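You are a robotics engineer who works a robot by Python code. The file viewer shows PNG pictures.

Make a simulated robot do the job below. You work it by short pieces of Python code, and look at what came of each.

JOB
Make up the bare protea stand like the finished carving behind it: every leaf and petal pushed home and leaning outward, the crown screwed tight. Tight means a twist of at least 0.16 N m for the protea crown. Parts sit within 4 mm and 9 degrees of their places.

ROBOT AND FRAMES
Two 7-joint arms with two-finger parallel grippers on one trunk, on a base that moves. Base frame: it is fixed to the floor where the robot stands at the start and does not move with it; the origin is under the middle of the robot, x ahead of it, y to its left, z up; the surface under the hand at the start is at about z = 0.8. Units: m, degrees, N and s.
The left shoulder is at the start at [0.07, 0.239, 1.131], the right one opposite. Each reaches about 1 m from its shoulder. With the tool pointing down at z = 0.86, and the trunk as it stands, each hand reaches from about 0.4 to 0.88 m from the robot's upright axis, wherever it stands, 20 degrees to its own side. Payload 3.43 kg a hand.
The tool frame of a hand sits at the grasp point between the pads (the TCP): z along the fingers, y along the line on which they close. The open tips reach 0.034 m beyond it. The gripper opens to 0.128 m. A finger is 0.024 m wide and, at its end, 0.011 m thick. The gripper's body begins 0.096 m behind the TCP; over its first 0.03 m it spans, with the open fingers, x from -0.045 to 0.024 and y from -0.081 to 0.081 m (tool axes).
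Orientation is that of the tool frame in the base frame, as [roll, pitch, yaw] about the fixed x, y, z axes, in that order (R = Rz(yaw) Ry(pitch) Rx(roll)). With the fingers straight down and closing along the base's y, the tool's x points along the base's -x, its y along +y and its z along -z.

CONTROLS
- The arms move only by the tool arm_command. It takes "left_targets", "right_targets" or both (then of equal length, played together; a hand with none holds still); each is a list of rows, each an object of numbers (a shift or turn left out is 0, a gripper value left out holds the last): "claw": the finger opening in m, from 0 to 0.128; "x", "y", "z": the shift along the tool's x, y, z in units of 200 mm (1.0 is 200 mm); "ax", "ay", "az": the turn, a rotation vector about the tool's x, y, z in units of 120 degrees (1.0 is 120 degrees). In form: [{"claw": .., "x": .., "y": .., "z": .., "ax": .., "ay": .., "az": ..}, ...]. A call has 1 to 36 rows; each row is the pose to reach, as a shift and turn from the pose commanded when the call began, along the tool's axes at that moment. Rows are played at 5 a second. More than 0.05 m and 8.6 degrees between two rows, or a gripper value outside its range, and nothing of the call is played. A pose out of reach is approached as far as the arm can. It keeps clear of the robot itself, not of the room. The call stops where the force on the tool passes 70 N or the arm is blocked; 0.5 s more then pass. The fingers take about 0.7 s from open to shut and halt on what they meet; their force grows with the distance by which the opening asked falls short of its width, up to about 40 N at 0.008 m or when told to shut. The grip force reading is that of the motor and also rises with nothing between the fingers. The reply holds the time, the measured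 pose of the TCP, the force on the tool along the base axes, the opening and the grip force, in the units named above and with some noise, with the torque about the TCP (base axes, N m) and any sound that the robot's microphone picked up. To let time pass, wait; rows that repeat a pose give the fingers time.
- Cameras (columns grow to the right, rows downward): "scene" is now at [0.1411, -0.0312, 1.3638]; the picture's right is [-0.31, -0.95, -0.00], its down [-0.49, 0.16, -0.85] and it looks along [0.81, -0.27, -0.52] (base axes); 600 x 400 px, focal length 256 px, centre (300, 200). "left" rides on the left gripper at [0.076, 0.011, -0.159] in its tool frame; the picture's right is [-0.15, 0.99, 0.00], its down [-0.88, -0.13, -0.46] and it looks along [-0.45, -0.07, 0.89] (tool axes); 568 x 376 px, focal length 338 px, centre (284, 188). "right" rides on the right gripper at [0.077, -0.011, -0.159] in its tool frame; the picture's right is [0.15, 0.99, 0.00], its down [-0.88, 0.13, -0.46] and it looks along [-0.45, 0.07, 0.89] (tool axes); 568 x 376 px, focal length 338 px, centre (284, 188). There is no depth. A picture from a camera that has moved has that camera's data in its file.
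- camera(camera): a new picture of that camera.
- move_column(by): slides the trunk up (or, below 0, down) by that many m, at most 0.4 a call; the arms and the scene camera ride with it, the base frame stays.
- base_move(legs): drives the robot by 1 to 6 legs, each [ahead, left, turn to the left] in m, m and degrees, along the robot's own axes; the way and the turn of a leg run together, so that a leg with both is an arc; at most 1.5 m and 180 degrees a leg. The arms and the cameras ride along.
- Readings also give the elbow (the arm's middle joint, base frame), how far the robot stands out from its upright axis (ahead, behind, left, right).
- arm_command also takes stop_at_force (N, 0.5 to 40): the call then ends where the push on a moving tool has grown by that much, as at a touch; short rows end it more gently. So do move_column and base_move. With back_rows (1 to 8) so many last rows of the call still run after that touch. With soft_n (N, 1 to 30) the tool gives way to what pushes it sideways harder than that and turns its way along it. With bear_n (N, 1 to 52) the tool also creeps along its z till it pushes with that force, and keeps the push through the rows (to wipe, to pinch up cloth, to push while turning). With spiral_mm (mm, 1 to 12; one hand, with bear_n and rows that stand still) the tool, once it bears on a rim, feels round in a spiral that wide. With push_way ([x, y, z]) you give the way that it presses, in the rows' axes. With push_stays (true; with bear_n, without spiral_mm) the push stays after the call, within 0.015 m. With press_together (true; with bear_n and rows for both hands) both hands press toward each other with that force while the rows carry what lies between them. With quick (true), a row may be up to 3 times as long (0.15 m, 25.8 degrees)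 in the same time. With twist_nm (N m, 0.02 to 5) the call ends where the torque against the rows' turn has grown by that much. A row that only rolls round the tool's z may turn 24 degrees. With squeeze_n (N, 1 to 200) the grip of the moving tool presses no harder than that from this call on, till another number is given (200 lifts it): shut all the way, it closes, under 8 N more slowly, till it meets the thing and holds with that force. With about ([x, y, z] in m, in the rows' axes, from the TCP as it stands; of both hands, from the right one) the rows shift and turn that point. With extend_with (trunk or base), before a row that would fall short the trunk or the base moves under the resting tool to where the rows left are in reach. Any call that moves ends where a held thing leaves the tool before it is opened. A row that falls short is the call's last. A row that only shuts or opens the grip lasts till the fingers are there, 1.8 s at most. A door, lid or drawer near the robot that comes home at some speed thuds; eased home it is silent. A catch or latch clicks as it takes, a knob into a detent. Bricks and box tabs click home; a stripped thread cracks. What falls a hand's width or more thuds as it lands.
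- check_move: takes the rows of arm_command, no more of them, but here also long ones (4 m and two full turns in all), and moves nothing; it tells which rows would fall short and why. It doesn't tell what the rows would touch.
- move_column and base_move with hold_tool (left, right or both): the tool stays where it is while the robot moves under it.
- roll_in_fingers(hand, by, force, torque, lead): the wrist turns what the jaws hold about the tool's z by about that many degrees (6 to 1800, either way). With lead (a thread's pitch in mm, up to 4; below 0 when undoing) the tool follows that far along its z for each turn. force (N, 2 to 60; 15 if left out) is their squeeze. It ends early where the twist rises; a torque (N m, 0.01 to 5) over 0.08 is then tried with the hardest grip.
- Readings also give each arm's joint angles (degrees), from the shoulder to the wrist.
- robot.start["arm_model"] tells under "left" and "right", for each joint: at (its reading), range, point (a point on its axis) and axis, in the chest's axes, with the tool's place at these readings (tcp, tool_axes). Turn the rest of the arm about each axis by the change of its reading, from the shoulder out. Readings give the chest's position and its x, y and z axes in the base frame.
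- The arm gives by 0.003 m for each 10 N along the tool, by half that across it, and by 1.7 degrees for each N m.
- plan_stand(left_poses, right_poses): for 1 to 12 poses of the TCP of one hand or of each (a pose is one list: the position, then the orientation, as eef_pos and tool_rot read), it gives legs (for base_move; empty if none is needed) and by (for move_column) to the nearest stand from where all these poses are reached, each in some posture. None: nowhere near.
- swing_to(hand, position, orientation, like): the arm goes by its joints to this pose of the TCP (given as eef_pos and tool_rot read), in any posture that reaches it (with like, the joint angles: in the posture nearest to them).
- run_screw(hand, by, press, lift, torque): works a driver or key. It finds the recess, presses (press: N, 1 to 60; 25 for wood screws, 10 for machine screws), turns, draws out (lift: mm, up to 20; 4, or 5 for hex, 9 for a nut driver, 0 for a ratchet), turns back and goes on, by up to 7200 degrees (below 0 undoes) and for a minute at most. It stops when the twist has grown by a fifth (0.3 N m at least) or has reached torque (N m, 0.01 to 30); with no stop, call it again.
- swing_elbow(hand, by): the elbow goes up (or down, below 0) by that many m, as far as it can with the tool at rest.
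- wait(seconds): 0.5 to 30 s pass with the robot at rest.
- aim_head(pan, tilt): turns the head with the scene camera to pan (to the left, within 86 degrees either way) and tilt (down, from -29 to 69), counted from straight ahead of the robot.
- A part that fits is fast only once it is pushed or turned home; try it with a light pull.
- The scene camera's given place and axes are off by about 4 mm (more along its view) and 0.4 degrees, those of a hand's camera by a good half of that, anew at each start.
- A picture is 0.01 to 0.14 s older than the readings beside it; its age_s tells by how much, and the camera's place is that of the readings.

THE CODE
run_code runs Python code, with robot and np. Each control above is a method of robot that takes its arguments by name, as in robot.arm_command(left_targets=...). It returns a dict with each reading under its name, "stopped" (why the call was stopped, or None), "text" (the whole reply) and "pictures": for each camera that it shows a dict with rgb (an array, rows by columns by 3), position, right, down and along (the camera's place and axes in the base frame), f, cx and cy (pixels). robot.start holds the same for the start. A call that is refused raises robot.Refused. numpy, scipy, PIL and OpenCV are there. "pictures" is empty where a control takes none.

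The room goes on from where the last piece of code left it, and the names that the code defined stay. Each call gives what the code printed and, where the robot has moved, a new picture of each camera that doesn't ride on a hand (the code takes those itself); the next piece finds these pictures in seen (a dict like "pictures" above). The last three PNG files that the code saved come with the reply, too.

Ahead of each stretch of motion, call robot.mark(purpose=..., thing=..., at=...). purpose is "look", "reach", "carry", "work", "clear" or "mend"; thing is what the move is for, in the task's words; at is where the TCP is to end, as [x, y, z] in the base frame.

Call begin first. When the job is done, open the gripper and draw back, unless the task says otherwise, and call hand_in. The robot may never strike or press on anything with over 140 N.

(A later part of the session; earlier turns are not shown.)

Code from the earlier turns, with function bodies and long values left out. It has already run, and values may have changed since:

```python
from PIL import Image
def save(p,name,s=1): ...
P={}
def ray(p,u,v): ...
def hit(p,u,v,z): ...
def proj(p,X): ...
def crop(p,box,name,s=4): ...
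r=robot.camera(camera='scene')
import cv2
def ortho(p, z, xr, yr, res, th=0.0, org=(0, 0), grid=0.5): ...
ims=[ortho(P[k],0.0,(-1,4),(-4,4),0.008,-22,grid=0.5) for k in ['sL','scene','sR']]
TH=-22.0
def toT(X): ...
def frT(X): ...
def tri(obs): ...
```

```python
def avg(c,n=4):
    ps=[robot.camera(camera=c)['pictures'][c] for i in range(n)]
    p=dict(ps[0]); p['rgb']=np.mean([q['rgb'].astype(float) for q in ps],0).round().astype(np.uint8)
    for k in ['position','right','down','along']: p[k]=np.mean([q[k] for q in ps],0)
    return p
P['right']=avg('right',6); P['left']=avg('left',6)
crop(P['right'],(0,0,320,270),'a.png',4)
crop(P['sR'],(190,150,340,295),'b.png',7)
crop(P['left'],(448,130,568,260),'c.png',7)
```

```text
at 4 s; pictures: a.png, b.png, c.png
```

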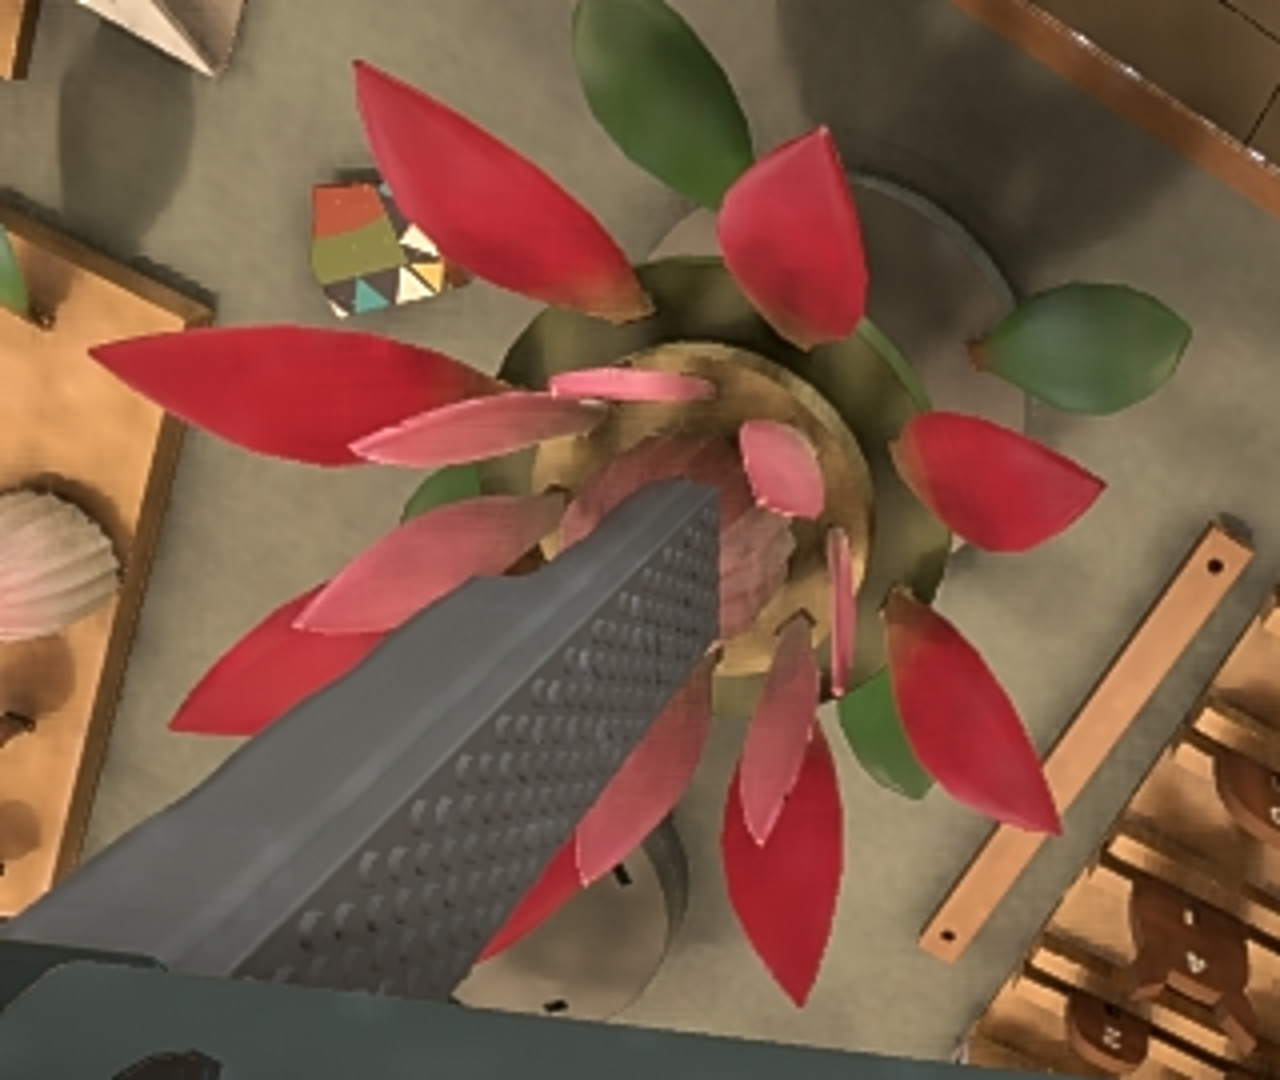

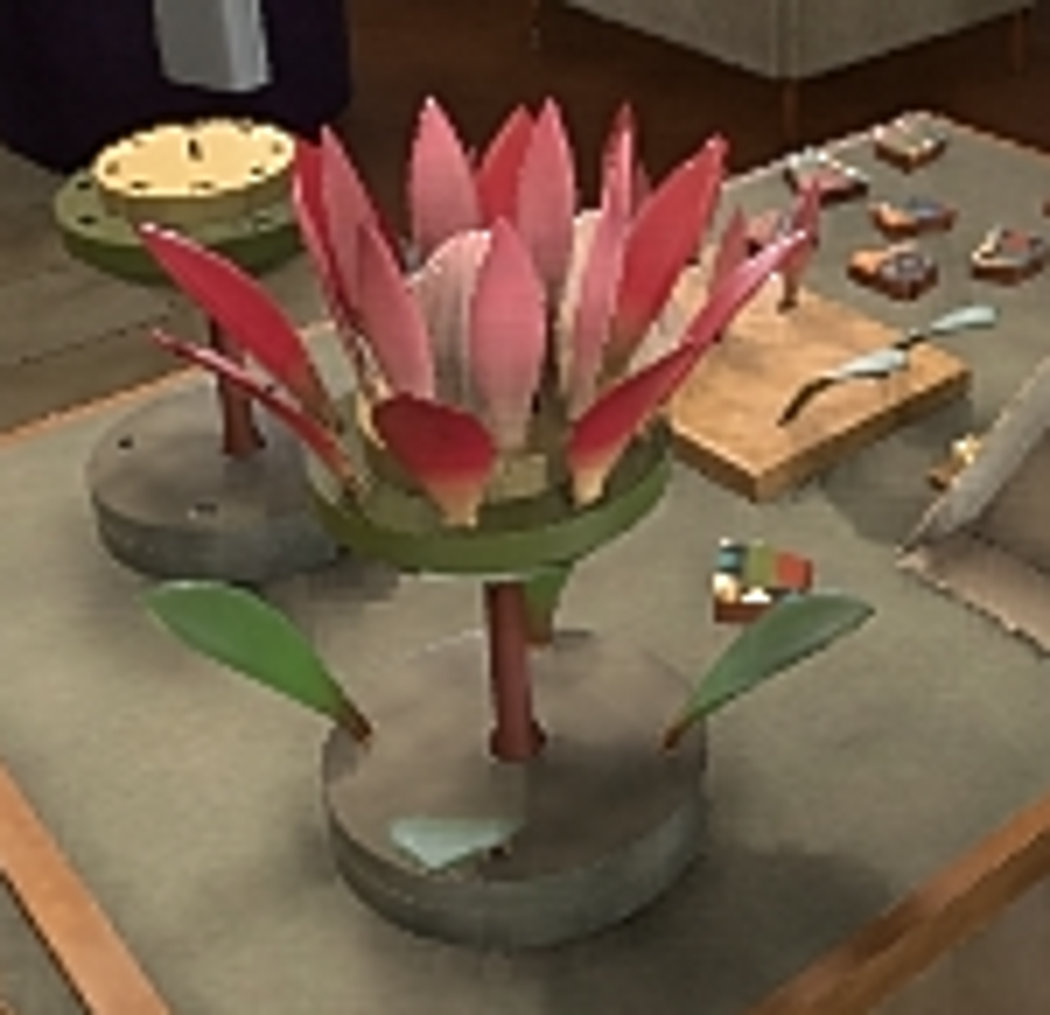

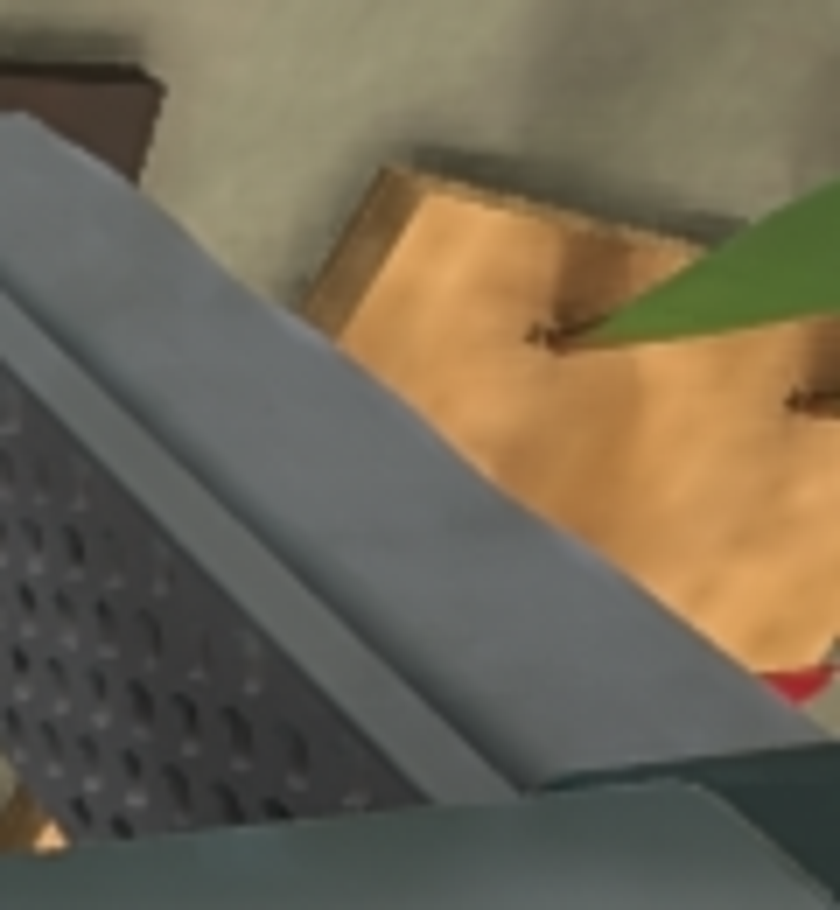

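```python
R0=P['right'];SR=P['sR'];S=P['scene']
def cR(u,v): return (R0,u/4,v/4)
def cSR(u,v): return (SR,190+u/7,150+v/7)
def cS(u,v): return (S,400+u/6,140+v/6)
pts={'O1tip':[cR(357,62),cSR(808,232),cS(1100,447)],
'O3tip':[cR(1106,487),cSR(152,333),cS(250,297)],
'O4tip':[cR(1060,835),cSR(140,228),cS(250,192)],
'O8tip':[cR(90,352),cSR(722,135),cS(990,307)],
'O7tip':[cR(170,727),cSR(627,102)],
'O5tip':[cR(802,1007),cSR(298,140),cS(430,157)],
'O1base':[cR(640,315),cSR(588,503),cS(622,615)],
'O2base':[cR(820,345),cSR(460,525),cS(465,583)],
'O3base':[cR(897,450),cSR(355,495),cS(360,510)],
'L1tip':[cR(1192,335),cSR(432,868)],
'L1base':[cR(972,355),cS(335,882)],
'I8tip':[cR(350,448),cSR(550,98),cS(770,202)],
'I7tip':[cR(295,628),cSR(430,97),cS(615,162)],
'I6tip':[cR(585,885),cSR(325,127),cS(485,157)],
'I1tip':[cR(550,385),cSR(627,102),cS(868,263)],
}
for k,o in pts.items():
    X,e=tri(o); print(k,X.round(4),toT(X).round(3),np.round(e,4))
```

```text
O1tip [ 0.343  -0.6483  1.0933] [ 0.561 -0.473  1.093] [0.0011 0.0037 0.0044]
O3tip [ 0.447  -0.4497  1.1143] [ 0.583 -0.249  1.114] [0.0495 0.0194 0.0302]
O4tip [ 0.5001 -0.4729  1.1311] [ 0.641 -0.251  1.131] [0.0114 0.0038 0.0141]
O8tip [ 0.4131 -0.7166  1.0947] [ 0.651 -0.51   1.095] [0.0003 0.0029 0.003 ]
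O7tip [ 0.481  -0.714   1.1036] [ 0.713 -0.482  1.104] [0.0242 0.0242]
O5tip [ 0.5107 -0.5425  1.144 ] [ 0.677 -0.312  1.144] [0.0243 0.0205 0.0051]
O1base [ 0.4223 -0.6261  0.9654] [ 0.626 -0.422  0.965] [0.0108 0.0072 0.0065]
O2base [ 0.4299 -0.5565  0.9909] [ 0.607 -0.355  0.991] [0.0246 0.0113 0.0135]
O3base [ 0.455  -0.5273  1.0123] [ 0.619 -0.318  1.012] [0.0263 0.0102 0.0161]
L1tip [ 0.3968 -0.4528  0.9204] [ 0.538 -0.271  0.92 ] [0.0038 0.0038]
L1base [ 0.432  -0.5351  0.8471] [ 0.601 -0.334  0.847] [0.0016 0.0016]
I8tip [ 0.431  -0.6271  1.1371] [ 0.634 -0.42   1.137] [0.0201 0.0052 0.0149]
I7tip [ 0.4922 -0.649   1.1204] [ 0.699 -0.417  1.12 ] [0.0307 0.0125 0.0184]
I6tip [ 0.5247 -0.5977  1.122 ] [ 0.71  -0.358  1.122] [0.0016 0.0045 0.0031]
I1tip [ 0.3904 -0.5902  1.1489] [ 0.583 -0.401  1.149] [0.0009 0.0076 0.007 ]
at 4 s; pictures: none, as the robot has not moved
```

```python
def circ(Q):
    Q=np.array(Q)[:,:2];A=np.c_[2*Q,np.ones(len(Q))];s=np.linalg.lstsq(A,(Q**2).sum(1),rcond=None)[0]
    return s[:2],np.sqrt(s[2]+s[0]**2+s[1]**2)
Ot=[(357,62),(823,127),(1106,487),(1060,835),(802,1007),(170,727),(90,352)]
Q=[hit(*cR(*q),1.094) for q in Ot];c,rr=circ(Q);print(c,rr,[ (round(np.degrees(np.arctan2(*(q[:2]-c)[::-1])),1),round(np.linalg.norm(q[:2]-c),4)) for q in Q])
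for z in [0.97,0.98,0.99,1.0]:
    Q=[hit(*cR(*q),z) for q in [(635,316),(820,345),(897,450),(895,593)]]
    print(z,[ (round(np.degrees(np.arctan2(*(q[:2]-c)[::-1])),1),round(np.linalg.norm(q[:2]-c),4)) for q in Q])
for z in [1.10,1.11,1.12,1.13]:
    Q=[hit(*cR(*q),z) for q in [(350,448),(295,628),(585,885),(762,845),(838,697),(550,385)]]
    print(z,[ (round(np.degrees(np.arctan2(*(q[:2]-c)[::-1])),1),round(np.linalg.norm(q[:2]-c),4)) for q in Q])
for z in [0.99,1.0,1.01,1.02]:
    Q=[hit(*cR(*q),z) for q in [(712,388),(603,412),(560,495),(715,650),(800,618)]]
    print(z,[ (round(np.degrees(np.arctan2(*(q[:2]-c)[::-1])),1),round(np.linalg.norm(q[:2]-c),4)) for q in Q])
```

```text
[ 0.46074824 -0.59626781] 0.12951707858310993 [(np.float64(-156.4), np.float64(0.1297)), (np.float64(158.8), np.float64(0.1296)), (np.float64(113.0), np.float64(0.1292)), (np.float64(67.7), np.float64(0.1295)), (np.float64(23.2), np.float64(0.1298)), (np.float64(-66.9), np.float64(0.1293)), (np.float64(-111.6), np.float64(0.1295))]
0.97 [(np.float64(-144.0), np.float64(0.0598)), (np.float64(153.7), np.float64(0.0536)), (np.float64(109.0), np.float64(0.0536)), (np.float64(58.1), np.float64(0.0629))]
0.98 [(np.float64(-147.8), np.float64(0.0597)), (np.float64(152.8), np.float64(0.0564)), (np.float64(111.3), np.float64(0.0558)), (np.float64(61.8), np.float64(0.0621))]
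0.99 [(np.float64(-151.5), np.float64(0.0598)), (np.float64(152.1), np.float64(0.0591)), (np.float64(113.4), np.float64(0.0582)), (np.float64(65.6), np.float64(0.0615))]
1.0 [(np.float64(-155.2), np.float64(0.0602)), (np.float64(151.4), np.float64(0.0619)), (np.float64(115.3), np.float64(0.0606)), (np.float64(69.5), np.float64(0.0612))]
1.1 [(np.float64(-120.6), np.float64(0.0694)), (np.float64(-80.1), np.float64(0.0798)), (np.float64(-6.4), np.float64(0.0814)), (np.float64(33.0), np.float64(0.0723)), (np.float64(77.4), np.float64(0.0592)), (np.float64(-168.0), np.float64(0.0585))]
1.11 [(np.float64(-125.5), np.float64(0.0667)), (np.float64(-83.1), np.float64(0.0732)), (np.float64(-4.1), np.float64(0.0741)), (np.float64(37.5), np.float64(0.0684)), (np.float64(82.4), np.float64(0.06)), (np.float64(-172.2), np.float64(0.0605))]
1.12 [(np.float64(-130.7), np.float64(0.0645)), (np.float64(-86.7), np.float64(0.0667)), (np.float64(-1.2), np.float64(0.0668)), (np.float64(42.6), np.float64(0.065)), (np.float64(87.1), np.float64(0.0613)), (np.float64(-176.1), np.float64(0.0628))]
1.13 [(np.float64(-136.3), np.float64(0.0629)), (np.float64(-91.0), np.float64(0.0606)), (np.float64(2.3), np.float64(0.0598)), (np.float64(48.1), np.float64(0.0621)), (np.float64(91.7), np.float64(0.063)), (np.float64(-179.6), np.float64(0.0653))]
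0.99 [(np.float64(-171.5), np.float64(0.0345)), (np.float64(-118.9), np.float64(0.0446)), (np.float64(-81.9), np.float64(0.0542)), (np.float64(-3.7), np.float64(0.0553)), (np.float64(32.4), np.float64(0.0463))]
1.0 [(np.float64(-176.3), np.float64(0.0368)), (np.float64(-124.5), np.float64(0.0431)), (np.float64(-85.2), np.float64(0.0499)), (np.float64(-1.0), np.float64(0.0505)), (np.float64(37.6), np.float64(0.044))]
1.01 [(np.float64(179.5), np.float64(0.0392)), (np.float64(-130.4), np.float64(0.042)), (np.float64(-89.2), np.float64(0.0459)), (np.float64(2.3), np.float64(0.0459)), (np.float64(43.4), np.float64(0.0421))]
1.02 [(np.float64(175.8), np.float64(0.0419)), (np.float64(-136.6), np.float64(0.0414)), (np.float64(-93.9), np.float64(0.0421)), (np.float64(6.3), np.float64(0.0415)), (np.float64(49.6), np.float64(0.0406))]
at 4 s; pictures: none, as the robot has not moved
```

```python
for nm,o in {'s_near':[cR(623,875),cS(150,451),cSR(203,508)],'s_left':[cR(556,1005),cS(97,367),cSR(125,443)]}.items():
    X,e=tri(o);print(nm,toT(X).round(4),np.round(e,4))
for q in [(150,451),(97,367),(252,370),(203,410)]: print(toT(hit(*cS(*q),0.842)).round(3))
for q in [(290,143)]: print('stud',toT(hit(*cS(*q),1.015)).round(3))
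L0=P['left'];SL=P['sL']
def cL(u,v): return (L0,448+u/7,130+v/7)
def cSb(u,v): return (S,u/6,150+v/6)
def cSL(u,v): return (SL,270+u/6,140+v/6)
for nm,o in {'leafA':[cL(545,337),cSb(487,670),cSL(522,530)],'leafB':[cL(800,403),cSL(415,485)],'corner':[cL(428,190),cSb(550,725),cSL(533,595)]}.items():
    X,e=tri(o);print(nm,toT(X).round(4),np.round(e,4))
for q in [(697,535),(582,530),(805,430),(695,430),(592,422),(893,347),(792,345),(700,340)]: print(toT(hit(*cSb(*q),0.825)).round(3))
```

```text
s_near [ 0.9133 -0.3687  0.8466] [0.0024 0.0022 0.0043]
s_left [ 1.0101 -0.37    0.8441] [0.0018 0.0033 0.0049]
[ 0.924 -0.373  0.842]
[ 1.02  -0.373  0.842]
[ 1.022 -0.471  0.842]
[ 0.972 -0.422  0.842]
stud [ 0.985 -0.429  1.015]
leafA [0.6478 0.7014 0.8268] [0.0075 0.007  0.0029]
leafB [0.6577 0.8219 0.7926] [0.0027 0.0027]
corner [0.619  0.6523 0.8204] [0.0085 0.008  0.0013]
[0.747 0.659 0.825]
[0.747 0.724 0.825]
[0.843 0.66  0.825]
[0.839 0.725 0.825]
[0.843 0.792 0.825]
[0.934 0.659 0.825]
[0.932 0.725 0.825]
[0.934 0.788 0.825]
at 4 s; pictures: none, as the robot has not moved
```

```python
from scipy.spatial.transform import Rotation as Ro, Slerp
from scipy.optimize import least_squares
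np.set_printoptions(suppress=True,precision=4,linewidth=160)
def Rz(d): return Ro.from_euler('z',d,degrees=True).as_matrix()
def Rv(v,d): v=np.array(v,float); return Ro.from_rotvec(v/np.linalg.norm(v)*np.radians(d)).as_matrix()
def nrm(v): v=np.array(v,float); return v/np.linalg.norm(v)
RT=Rz(TH)   # table -> base
ST={}
def upd(r):
    for k,v in r.items():
        if k not in('pictures',): ST[k]=v
    return r
upd(robot.camera(camera='scene'))
print(ST.keys())
def pose(h,r=None):
    r=r or ST
    return RT.T@np.array(r[h+'_eef_pos']), RT.T@Ro.from_euler('xyz',r[h+'_tool_rot'],degrees=True).as_matrix()
def basepose():
    x,y,t=ST['robot x, y, heading']; q=RT.T@np.array([x,y,0]); return np.array([q[0],q[1],t-TH])
def picT(p):
    q=dict(p)
    for k in ['position','right','down','along']: q[k]=RT.T@np.array(p[k])
    return q
AM=robot.start['arm_model']
def fk(h,q,full=False):
    m=AM[h];R=np.eye(3);t=np.zeros(3);pts=[]
    for i in range(7):
        pt=np.array(m['point'][i]);pts.append(R@pt+t)
        Ri=Ro.from_rotvec(nrm(m['axis'][i])*np.radians(q[i]-m['at'][i])).as_matrix()
        t=R@(pt-Ri@pt)+t;R=R@Ri
    p=R@np.array(m['tcp'])+t;Rt=R@np.array(m['tool_axes']).T
    return (p,Rt,np.array(pts)) if full else (p,Rt)
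def chest():
    return RT.T@np.array(ST['chest position']),RT.T@np.array(ST['chest axes']).T
for h in['left','right']:
    p,R=fk(h,ST[h+'_joint angles']);c,Rc=chest();print(c+Rc@p,pose(h)[0]);print(Rc@R-pose(h)[1])
    print(fk(h,[0]*7,True))
```

```text
dict_keys(['stopped', 'text', 'taken'])
Traceback (most recent call last):
  File "code10", line 37, in <module>
    p,R=fk(h,ST[h+'_joint angles']);c,Rc=chest();print(c+Rc@p,pose(h)[0]);print(Rc@R-pose(h)[1])
             ~~^^^^^^^^^^^^^^^^^^^
KeyError: 'left_joint angles'
at 4 s; pictures: none, as the robot has not moved
```

```python
upd(robot.start)
for h in['left','right']:
    p,R=fk(h,ST[h+'_joint angles']);c,Rc=chest();print(c+Rc@p,pose(h)[0]);print(Rc@R-pose(h)[1])
    print(fk(h,[0]*7,True))
print(robot.camera(camera='left')['text'])
```

```text
[0.558  0.2166 1.2473] [0.563  0.2163 1.2464]
[[-0.0002  0.0004  0.003 ]
 [ 0.0004  0.0002  0.0024]
 [-0.0037  0.0011 -0.    ]]
(array([ 0.0694,  0.2395, -1.0009]), array([[-1.    ,  0.0001,  0.0034],
       [ 0.0001,  1.    , -0.002 ],
       [-0.0034, -0.002 , -1.    ]]), array([[ 0.0661,  0.1654,  0.0003],
       [ 0.0661,  0.2416,  0.0002],
       [ 0.0665,  0.2413, -0.1284],
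       [ 0.1002,  0.2407, -0.4281],
       [ 0.0679,  0.2405, -0.536 ],
       [ 0.0687,  0.2401, -0.7649],
       [ 0.0689,  0.2399, -0.8199]]))
[ 0.5373 -0.288   1.26  ] [ 0.5424 -0.2895  1.2593]
[[-0.0002  0.0005  0.0047]
 [ 0.0005  0.0002 -0.0009]
 [-0.004  -0.0026 -0.    ]]
(array([ 0.0696, -0.2393, -1.    ]), array([[-1.    , -0.0001,  0.0034],
       [-0.0001,  1.    , -0.0019],
       [-0.0034, -0.0019, -1.    ]]), array([[ 0.0661, -0.1612,  0.0009],
       [ 0.0661, -0.2373,  0.0011],
       [ 0.0665, -0.2375, -0.1274],
       [ 0.1002, -0.2381, -0.4272],
       [ 0.068 , -0.2383, -0.535 ],
       [ 0.0687, -0.2388, -0.764 ],
       [ 0.0689, -0.2389, -0.819 ]]))
taken
at 4 s; pictures: none, as the robot has not moved
```

```python
def legs_to(wps):
    cur=basepose().copy();L=[]
    for w in wps:
        w=np.array(w,float);d=Rz(-cur[2])[:2,:2]@(w[:2]-cur[:2]);t=(w[2]-cur[2]+180)%360-180
        th=np.radians(t)
        V=np.eye(2) if abs(th)<1e-4 else np.array([[np.sin(th),-(1-np.cos(th))],[1-np.cos(th),np.sin(th)]])/th
        v=np.linalg.solve(V,d);L.append([float(v[0]),float(v[1]),float(t)]);cur=w
    return L
def show():
    print('t',ST['time'],'stopped',ST['stopped'],'base',basepose(),'chestz',ST['chest position'][2])
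    for h in['left','right']:
        print(h,pose(h)[0],'F',RT.T@np.array(ST[h+'_force']),'w',ST[h+'_grip_width'],ST[h+'_grasp_force'],'q',ST[h+'_joint angles'])
def drive(wps,**k):
    L=legs_to(wps);r=upd(robot.base_move(legs=L,**k));return r
def mark(pu,th,at): robot.mark(purpose=pu,thing=th,at=[float(x) for x in RT@np.array(at,float)])
def cam(c,n=4): return picT(avg(c,n))
print(legs_to([(0.0,0.745,0)]))
mark('reach','leaves on the left board',[0.603,0.735,1.246])
r=drive([(0.0,0.745,0)]);show()
upd(robot.aim_head(pan=0,tilt=42))
P['s1']=cam('scene');P['l1']=cam('left');P['r1']=cam('right')
save(P['s1'],'a.png',2);save(P['l1'],'b.png',2)
print(ST['stands out'])
```

```text
[[0.14198877492785503, 0.7367592014670526, -21.80000000000001]]
t 8.2 stopped None base [-0.0016  0.7392  0.3   ] chestz 1.1309
left [0.6009 0.7354 1.2458] F [ 0.576  -0.0909  0.7   ] w 0.1282 0.1 q [116.7, 6.2, -76.0, 65.1, -71.1, 115.2, -113.5]
right [0.3978 0.2732 1.2585] F [ 0.148   0.1676 -0.4   ] w 0.128 0.0 q [169.5, 63.7, -132.2, 102.0, -53.6, 115.3, -145.9]
[0.656, 0.299, 0.333, 0.699]
at 10 s; pictures: scene, a.png, b.png
```

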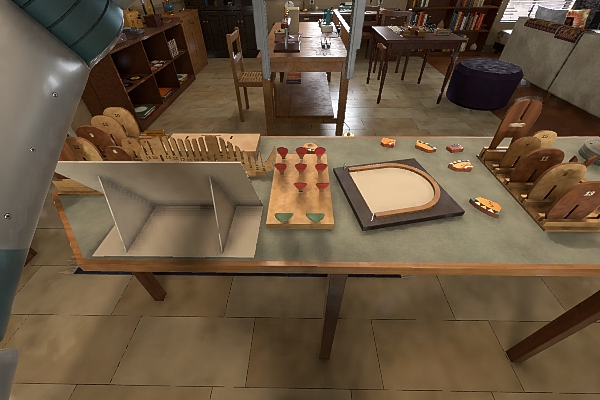

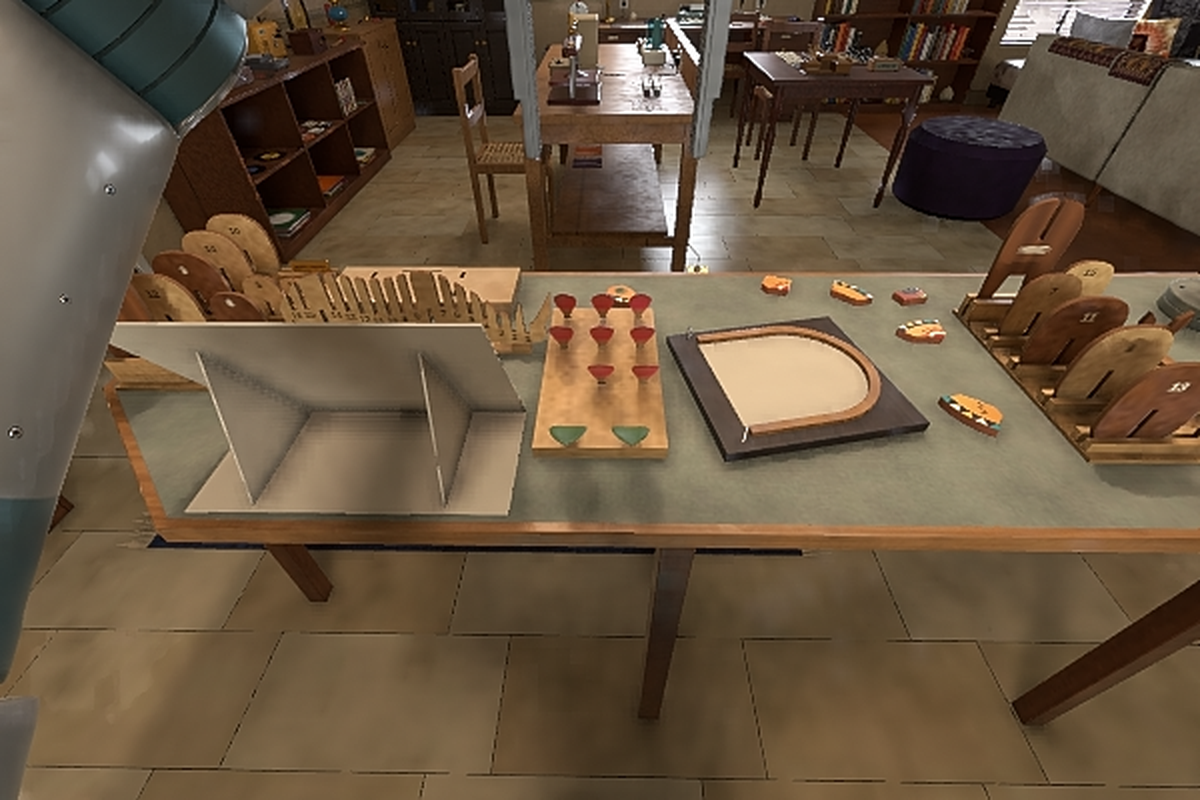

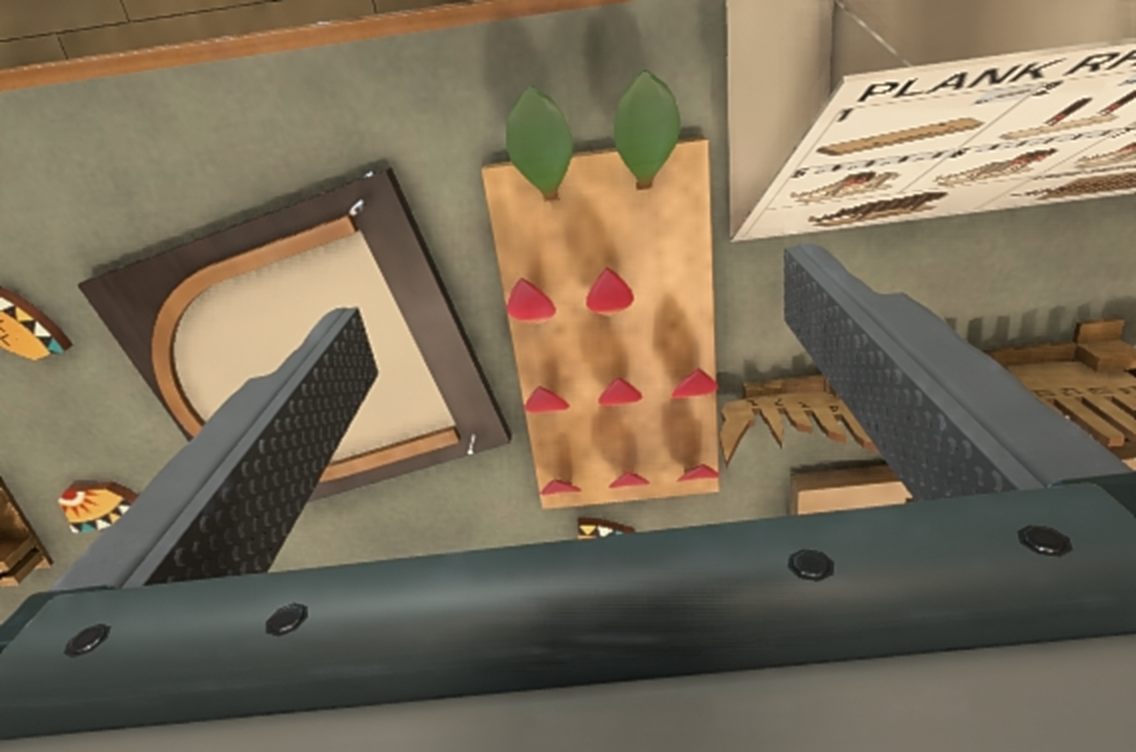

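```python
crop(P['l1'],(230,20,380,270),'a.png',5)
crop(P['s1'],(250,135,350,240),'b.png',10)
save(P['r1'],'c.png',2)
```

```text
at 10 s; pictures: a.png, b.png, c.png
```

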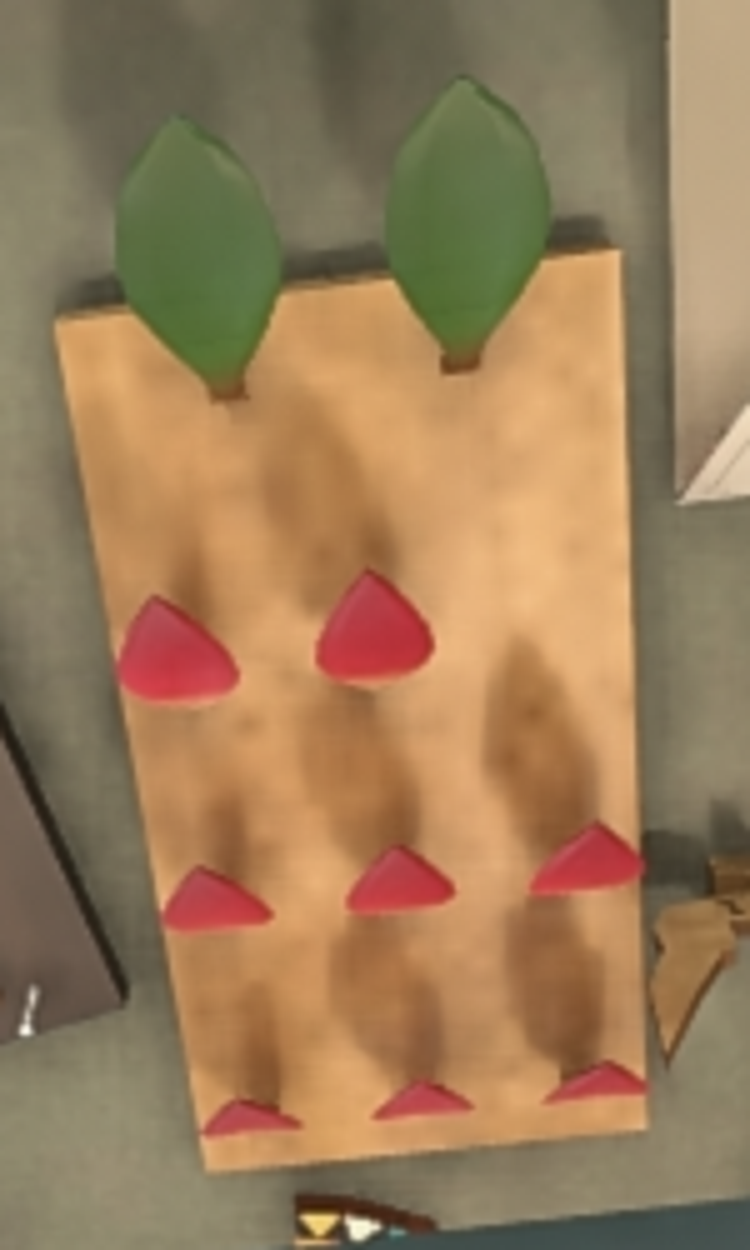

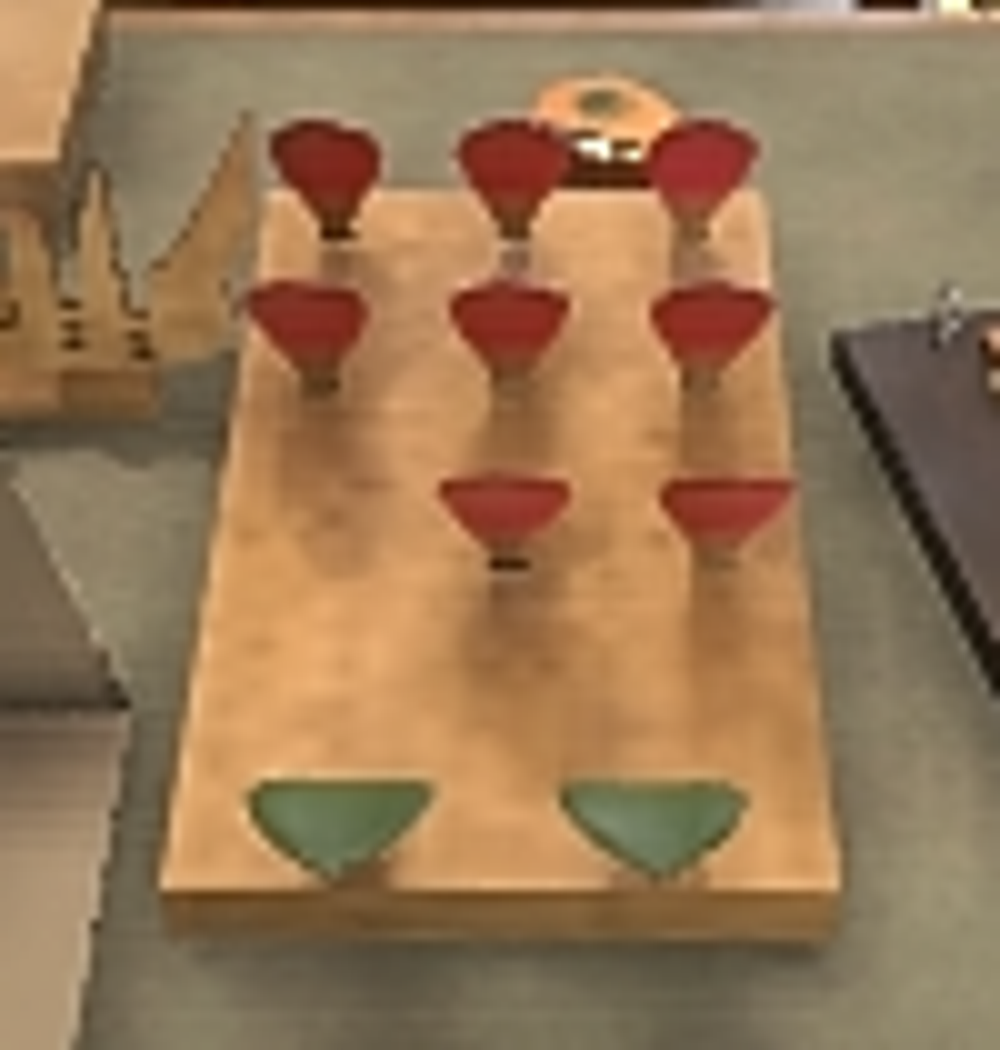

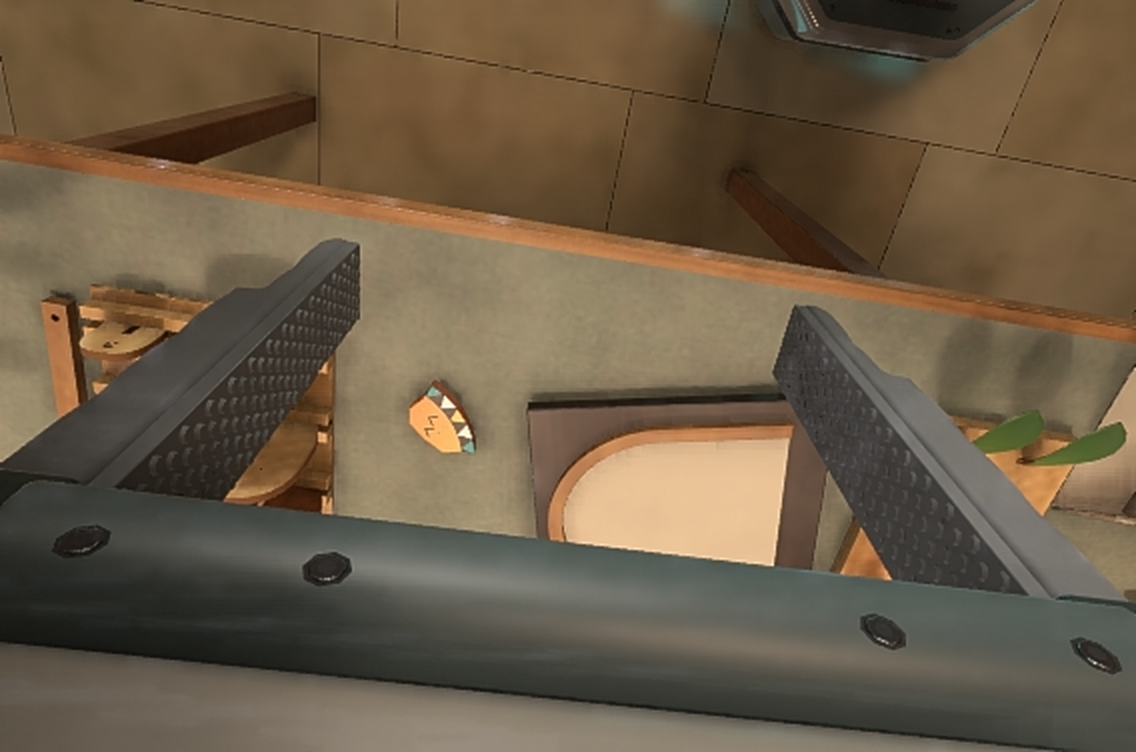

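```python
for k in ['scene','left','right','sR','sL']: P[k+'T']=picT(P[k])
def C(p,ox,oy,s): return lambda u,v:(p,ox+u/s,oy+v/s)
l1=C(P['l1'],230,20,5); s1=C(P['s1'],250,135,10); r1=C(P['r1'],0,0,2)
sb=C(P['sceneT'],0,150,6); sl=C(P['sLT'],270,140,6); l0=C(P['leftT'],448,130,7)
pts={'cornerNR':[l1(56,320),s1(840,890),l0(428,190),sb(550,725),sl(533,595)],
'cornerNR2':[l1(56,320),s1(840,890)],
'cornerNL':[l1(621,249),s1(160,890)],
'cornerFR':[l1(207,1170),s1(762,190)],
'cornerFL':[l1(647,1128),s1(268,190)],
'Atip':[l1(178,114),s1(660,880),r1(1036,410)],
'Btip':[l1(463,76),s1(335,880),r1(1120,422)],
'Aroot':[l1(229,397),l0(545,337)],
'Broot':[l1(460,370),r1(1022,460),l0(800,403)],
'p1tip':[l1(156,596),s1(735,478),sb(520,480),sl(615,410)],
'p2tip':[l1(369,569),s1(505,473),sb(392,476),sl(545,365)],
'p3tip':[l1(201,866),s1(718,283),sb(660,375),sl(732,372)],
'p6tip':[l1(241,1098),s1(705,122),sb(772,285),sl(840,343)],
'p1root':[s1(717,565),sb(697,535),sl(682,505)],
}
for k,o in pts.items():
    X,e=tri(o); print(k,X.round(4),np.round(e,4))
crop(P['r1'],(470,190,568,260),'a.png',12)
crop(P['sceneT'],(0,235,100,285),'b.png',12)
```

```text
cornerNR [0.6194 0.6545 0.8188] [0.0066 0.0044 0.0079 0.0086 0.0025]
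cornerNR2 [0.6156 0.6563 0.8244] [0.0051 0.0051]
cornerNL [0.6197 0.8447 0.8196] [0.0057 0.0057]
cornerFR [0.9745 0.6529 0.8229] [0.0037 0.0037]
cornerFL [0.9804 0.8415 0.8194] [0.0044 0.0044]
Atip [0.5512 0.7121 0.9011] [0.0052 0.0065 0.0026]
Btip [0.5515 0.7901 0.9016] [0.0063 0.008  0.0037]
Aroot [0.6485 0.7149 0.8225] [0.0008 0.0008]
Broot [0.6482 0.7955 0.8231] [0.0031 0.0044 0.0013]
p1tip [0.6931 0.6828 0.906 ] [0.0063 0.0026 0.0039 0.0047]
p2tip [0.6934 0.7477 0.9062] [0.0076 0.0043 0.0042 0.0045]
p3tip [0.7886 0.6824 0.9052] [0.0054 0.0027 0.0056 0.0062]
p6tip [0.8845 0.682  0.9039] [0.0047 0.0031 0.0044 0.0046]
p1root [0.7628 0.6771 0.8172] [0.0003 0.0059 0.0062]
at 10 s; pictures: a.png, b.png
```

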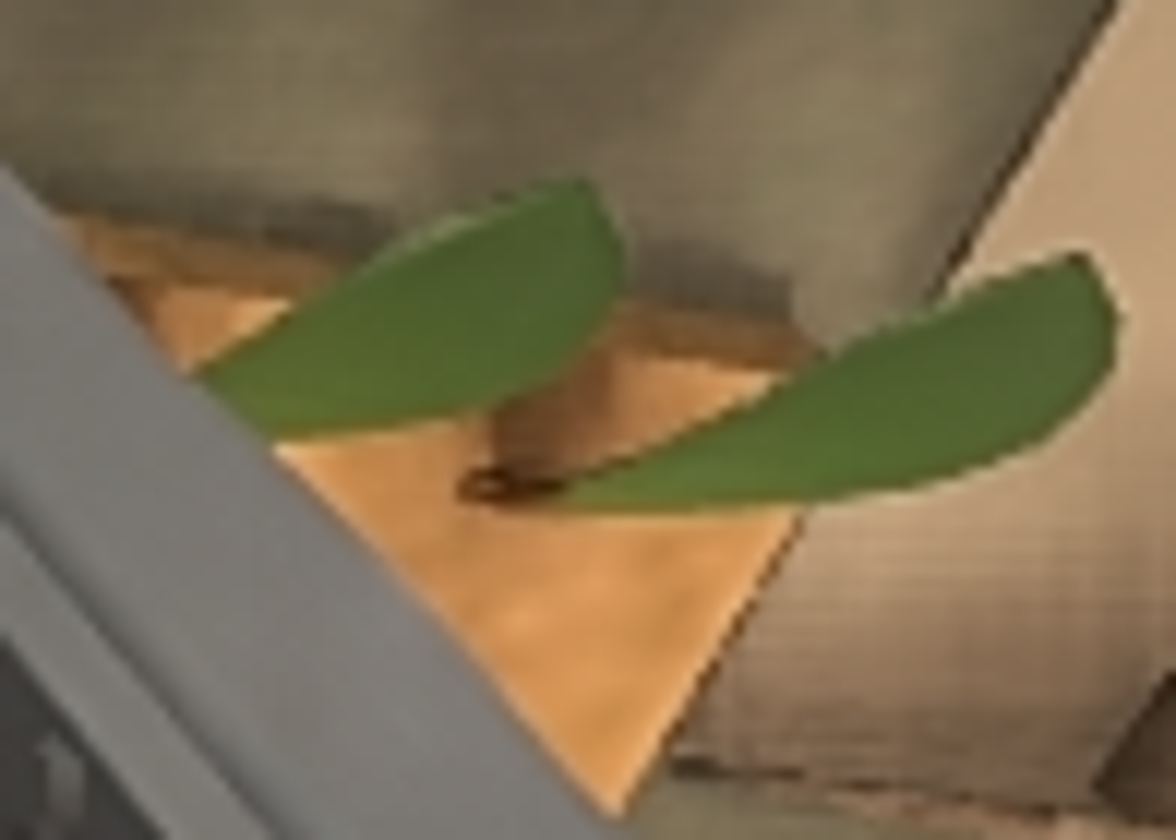

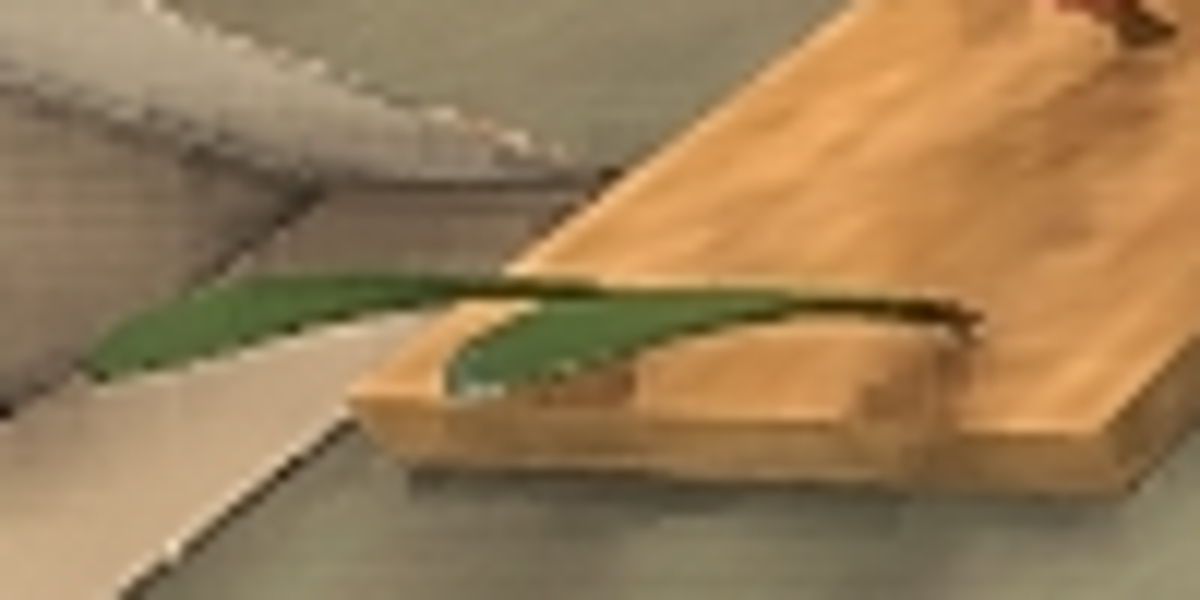

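```python
from PIL import ImageDraw
def cam_in_tool(p,h,r=None):
    t,R=pose(h,r);return R.T@(p['position']-t),R.T@np.c_[p['right'],p['down'],p['along']]
for h,k in[('left','l1'),('right','r1')]:
    print(cam_in_tool(P[k],h))
def draw(p,box,s,name,pts=(),lines=(),gamma=1.0):
    a=p['rgb']
    if gamma!=1: a=(255*(a/255.)**gamma).astype(np.uint8)
    im=Image.fromarray(a).crop(box);im=im.resize((int(im.width*s),int(im.height*s)),Image.BICUBIC)
    d=ImageDraw.Draw(im);f=lambda X:(np.atleast_2d(proj(p,X))-np.array(box[:2]))*s
    if len(pts):
        for u,v in f(pts): d.line([u-5,v,u+5,v],fill=(0,255,255));d.line([u,v-5,u,v+5],fill=(0,255,255))
    for L in lines: d.line([tuple(x) for x in f(L)],fill=(255,255,0))
    if name: im.save(name)
    return im
def tile(ims,name,cols=2):
    w=max(i.width for i in ims);h=max(i.height for i in ims);rows=(len(ims)+cols-1)//cols
    o=Image.new('RGB',(w*cols,h*rows))
    for n,i in enumerate(ims): o.paste(i,((n%cols)*w,(n//cols)*h))
    o.save(name)
ims=[]
for h,k in[('left','l1'),('right','r1')]:
    t,R=pose(h)
    for sg in(-1,1):
        L=[t+R@np.array([x,sg*0.064,z]) for x,z in[(-.012,-0.09),(-.012,0.034),(.012,0.034),(.012,-0.09)]]
        L2=[t+R@np.array([0.012,sg*y,z]) for y,z in[(0.064,0.034),(0.075,0.034),(0.075,0.0)]]
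        c=proj(P[k],t+R@np.array([0,sg*0.064,0.02]));u,v=int(c[0]),int(c[1])
        print(h,sg,(u-40,v-40))
        ims.append(draw(P[k],(u-40,v-40,u+40,v+40),8,None,lines=[L,L2],gamma=0.7))
tile(ims,'a.png')
```

```text
(array([ 0.0778,  0.0124, -0.1616]), array([[-0.1459, -0.8802, -0.4514],
       [ 0.9893, -0.1308, -0.0647],
       [-0.0021, -0.456 ,  0.8899]]))
(array([ 0.0751, -0.0103, -0.1584]), array([[ 0.1466, -0.8807, -0.4503],
       [ 0.9892,  0.1294,  0.069 ],
       [-0.0024, -0.4556,  0.8902]]))
left -1 (135, 140)
left 1 (352, 111)
right -1 (128, 108)
right 1 (349, 138)
at 10 s; pictures: a.png
```

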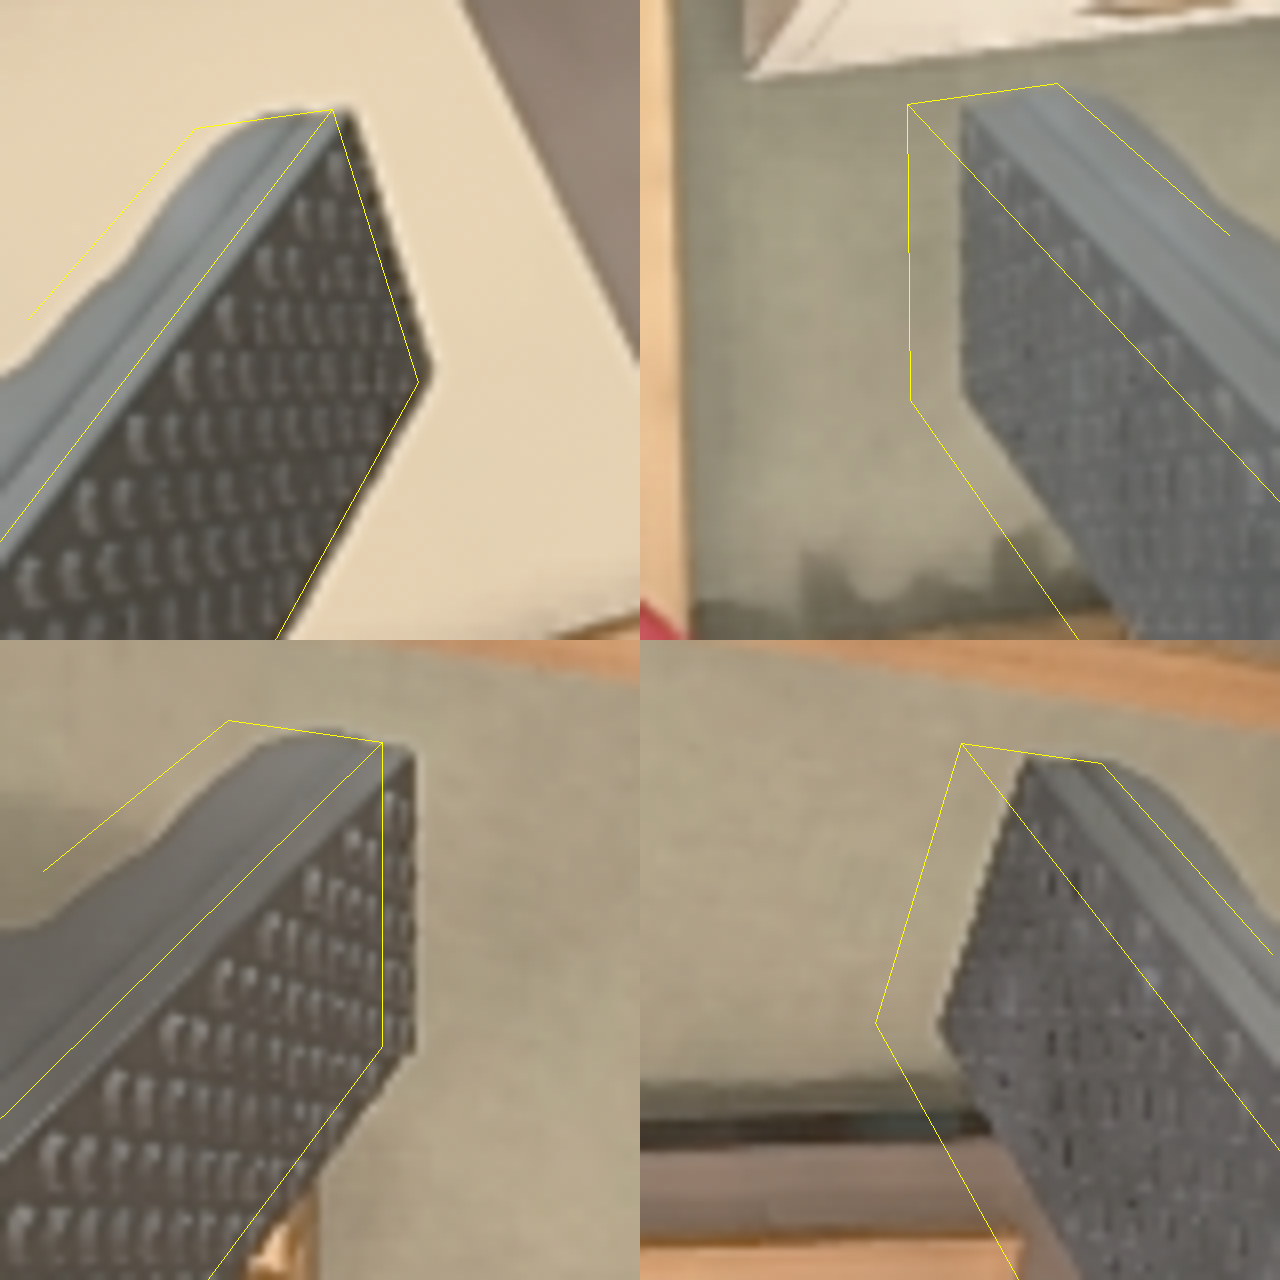

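```python
for h in['left','right']:
    for i in range(4):
        p=robot.camera(camera=h)['pictures'][h];print(h,cam_in_tool(picT(p),h)[0],p['position'],p['along'])
print(ST['text'])
print(robot.start['pictures'].keys())
```

```text
left [ 0.0778  0.0124 -0.1616] [0.7657 0.4944 1.4063] [ 0.3948 -0.2251 -0.8907]
left [ 0.0778  0.0124 -0.1616] [0.7657 0.4944 1.4063] [ 0.3948 -0.2251 -0.8907]
left [ 0.0778  0.0124 -0.1616] [0.7657 0.4944 1.4063] [ 0.3948 -0.2251 -0.8907]
left [ 0.0778  0.0124 -0.1616] [0.7657 0.4944 1.4063] [ 0.3948 -0.2251 -0.8907]
right [ 0.0751 -0.0103 -0.1584] [0.3952 0.1206 1.4166] [ 0.4428 -0.1003 -0.891 ]
right [ 0.0751 -0.0103 -0.1584] [0.3952 0.1206 1.4166] [ 0.4428 -0.1003 -0.891 ]
right [ 0.0751 -0.0103 -0.1584] [0.3952 0.1206 1.4166] [ 0.4428 -0.1003 -0.891 ]
right [ 0.0751 -0.0103 -0.1584] [0.3952 0.1206 1.4166] [ 0.4428 -0.1003 -0.891 ]
time: 9.7
left_eef_pos: [0.8333, 0.4544, 1.2446]
left_tool_rot: [-180.0, -0.1, 158.5]
left_force: [0.2, -0.7, 0.0]
left_wrist_torque: [-0.01, 0.01, -0.01]
left_grip_width: 0.1282
left_grasp_force: 0.0
left_joint angles: [116.7, 6.2, -76.0, 65.1, -71.1, 115.2, -113.5]
left_elbow: [0.7867, 0.7572, 1.3282]
right_eef_pos: [0.4686, 0.1028, 1.2581]
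right_tool_rot: [180.0, -0.1, 158.5]
right_force: [-0.8, -0.2, 0.1]
right_wrist_torque: [-0.01, 0.01, 0.0]
right_grip_width: 0.128
right_grasp_force: 0.1
right_joint angles: [169.6, 63.7, -132.2, 102.0, -53.7, 115.4, -145.9]
right_elbow: [0.1737, 0.0679, 1.3361]
trunk travel left (down, up): [-0.611, 0.329]
robot x, y, heading: [0.2754, 0.6859, -21.7]
stands out: [0.656, 0.299, 0.333, 0.699]
chest position: [0.2788, 0.683, 1.1309]
chest axes: [[0.9306, -0.3661, -0.0034], [0.3661, 0.9306, 0.0019], [0.0025, -0.003, 1.0]]
head pan, tilt: [0.1, 42.0]
dict_keys(['scene', 'right', 'left'])
at 10 s; pictures: none, as the robot has not moved
```

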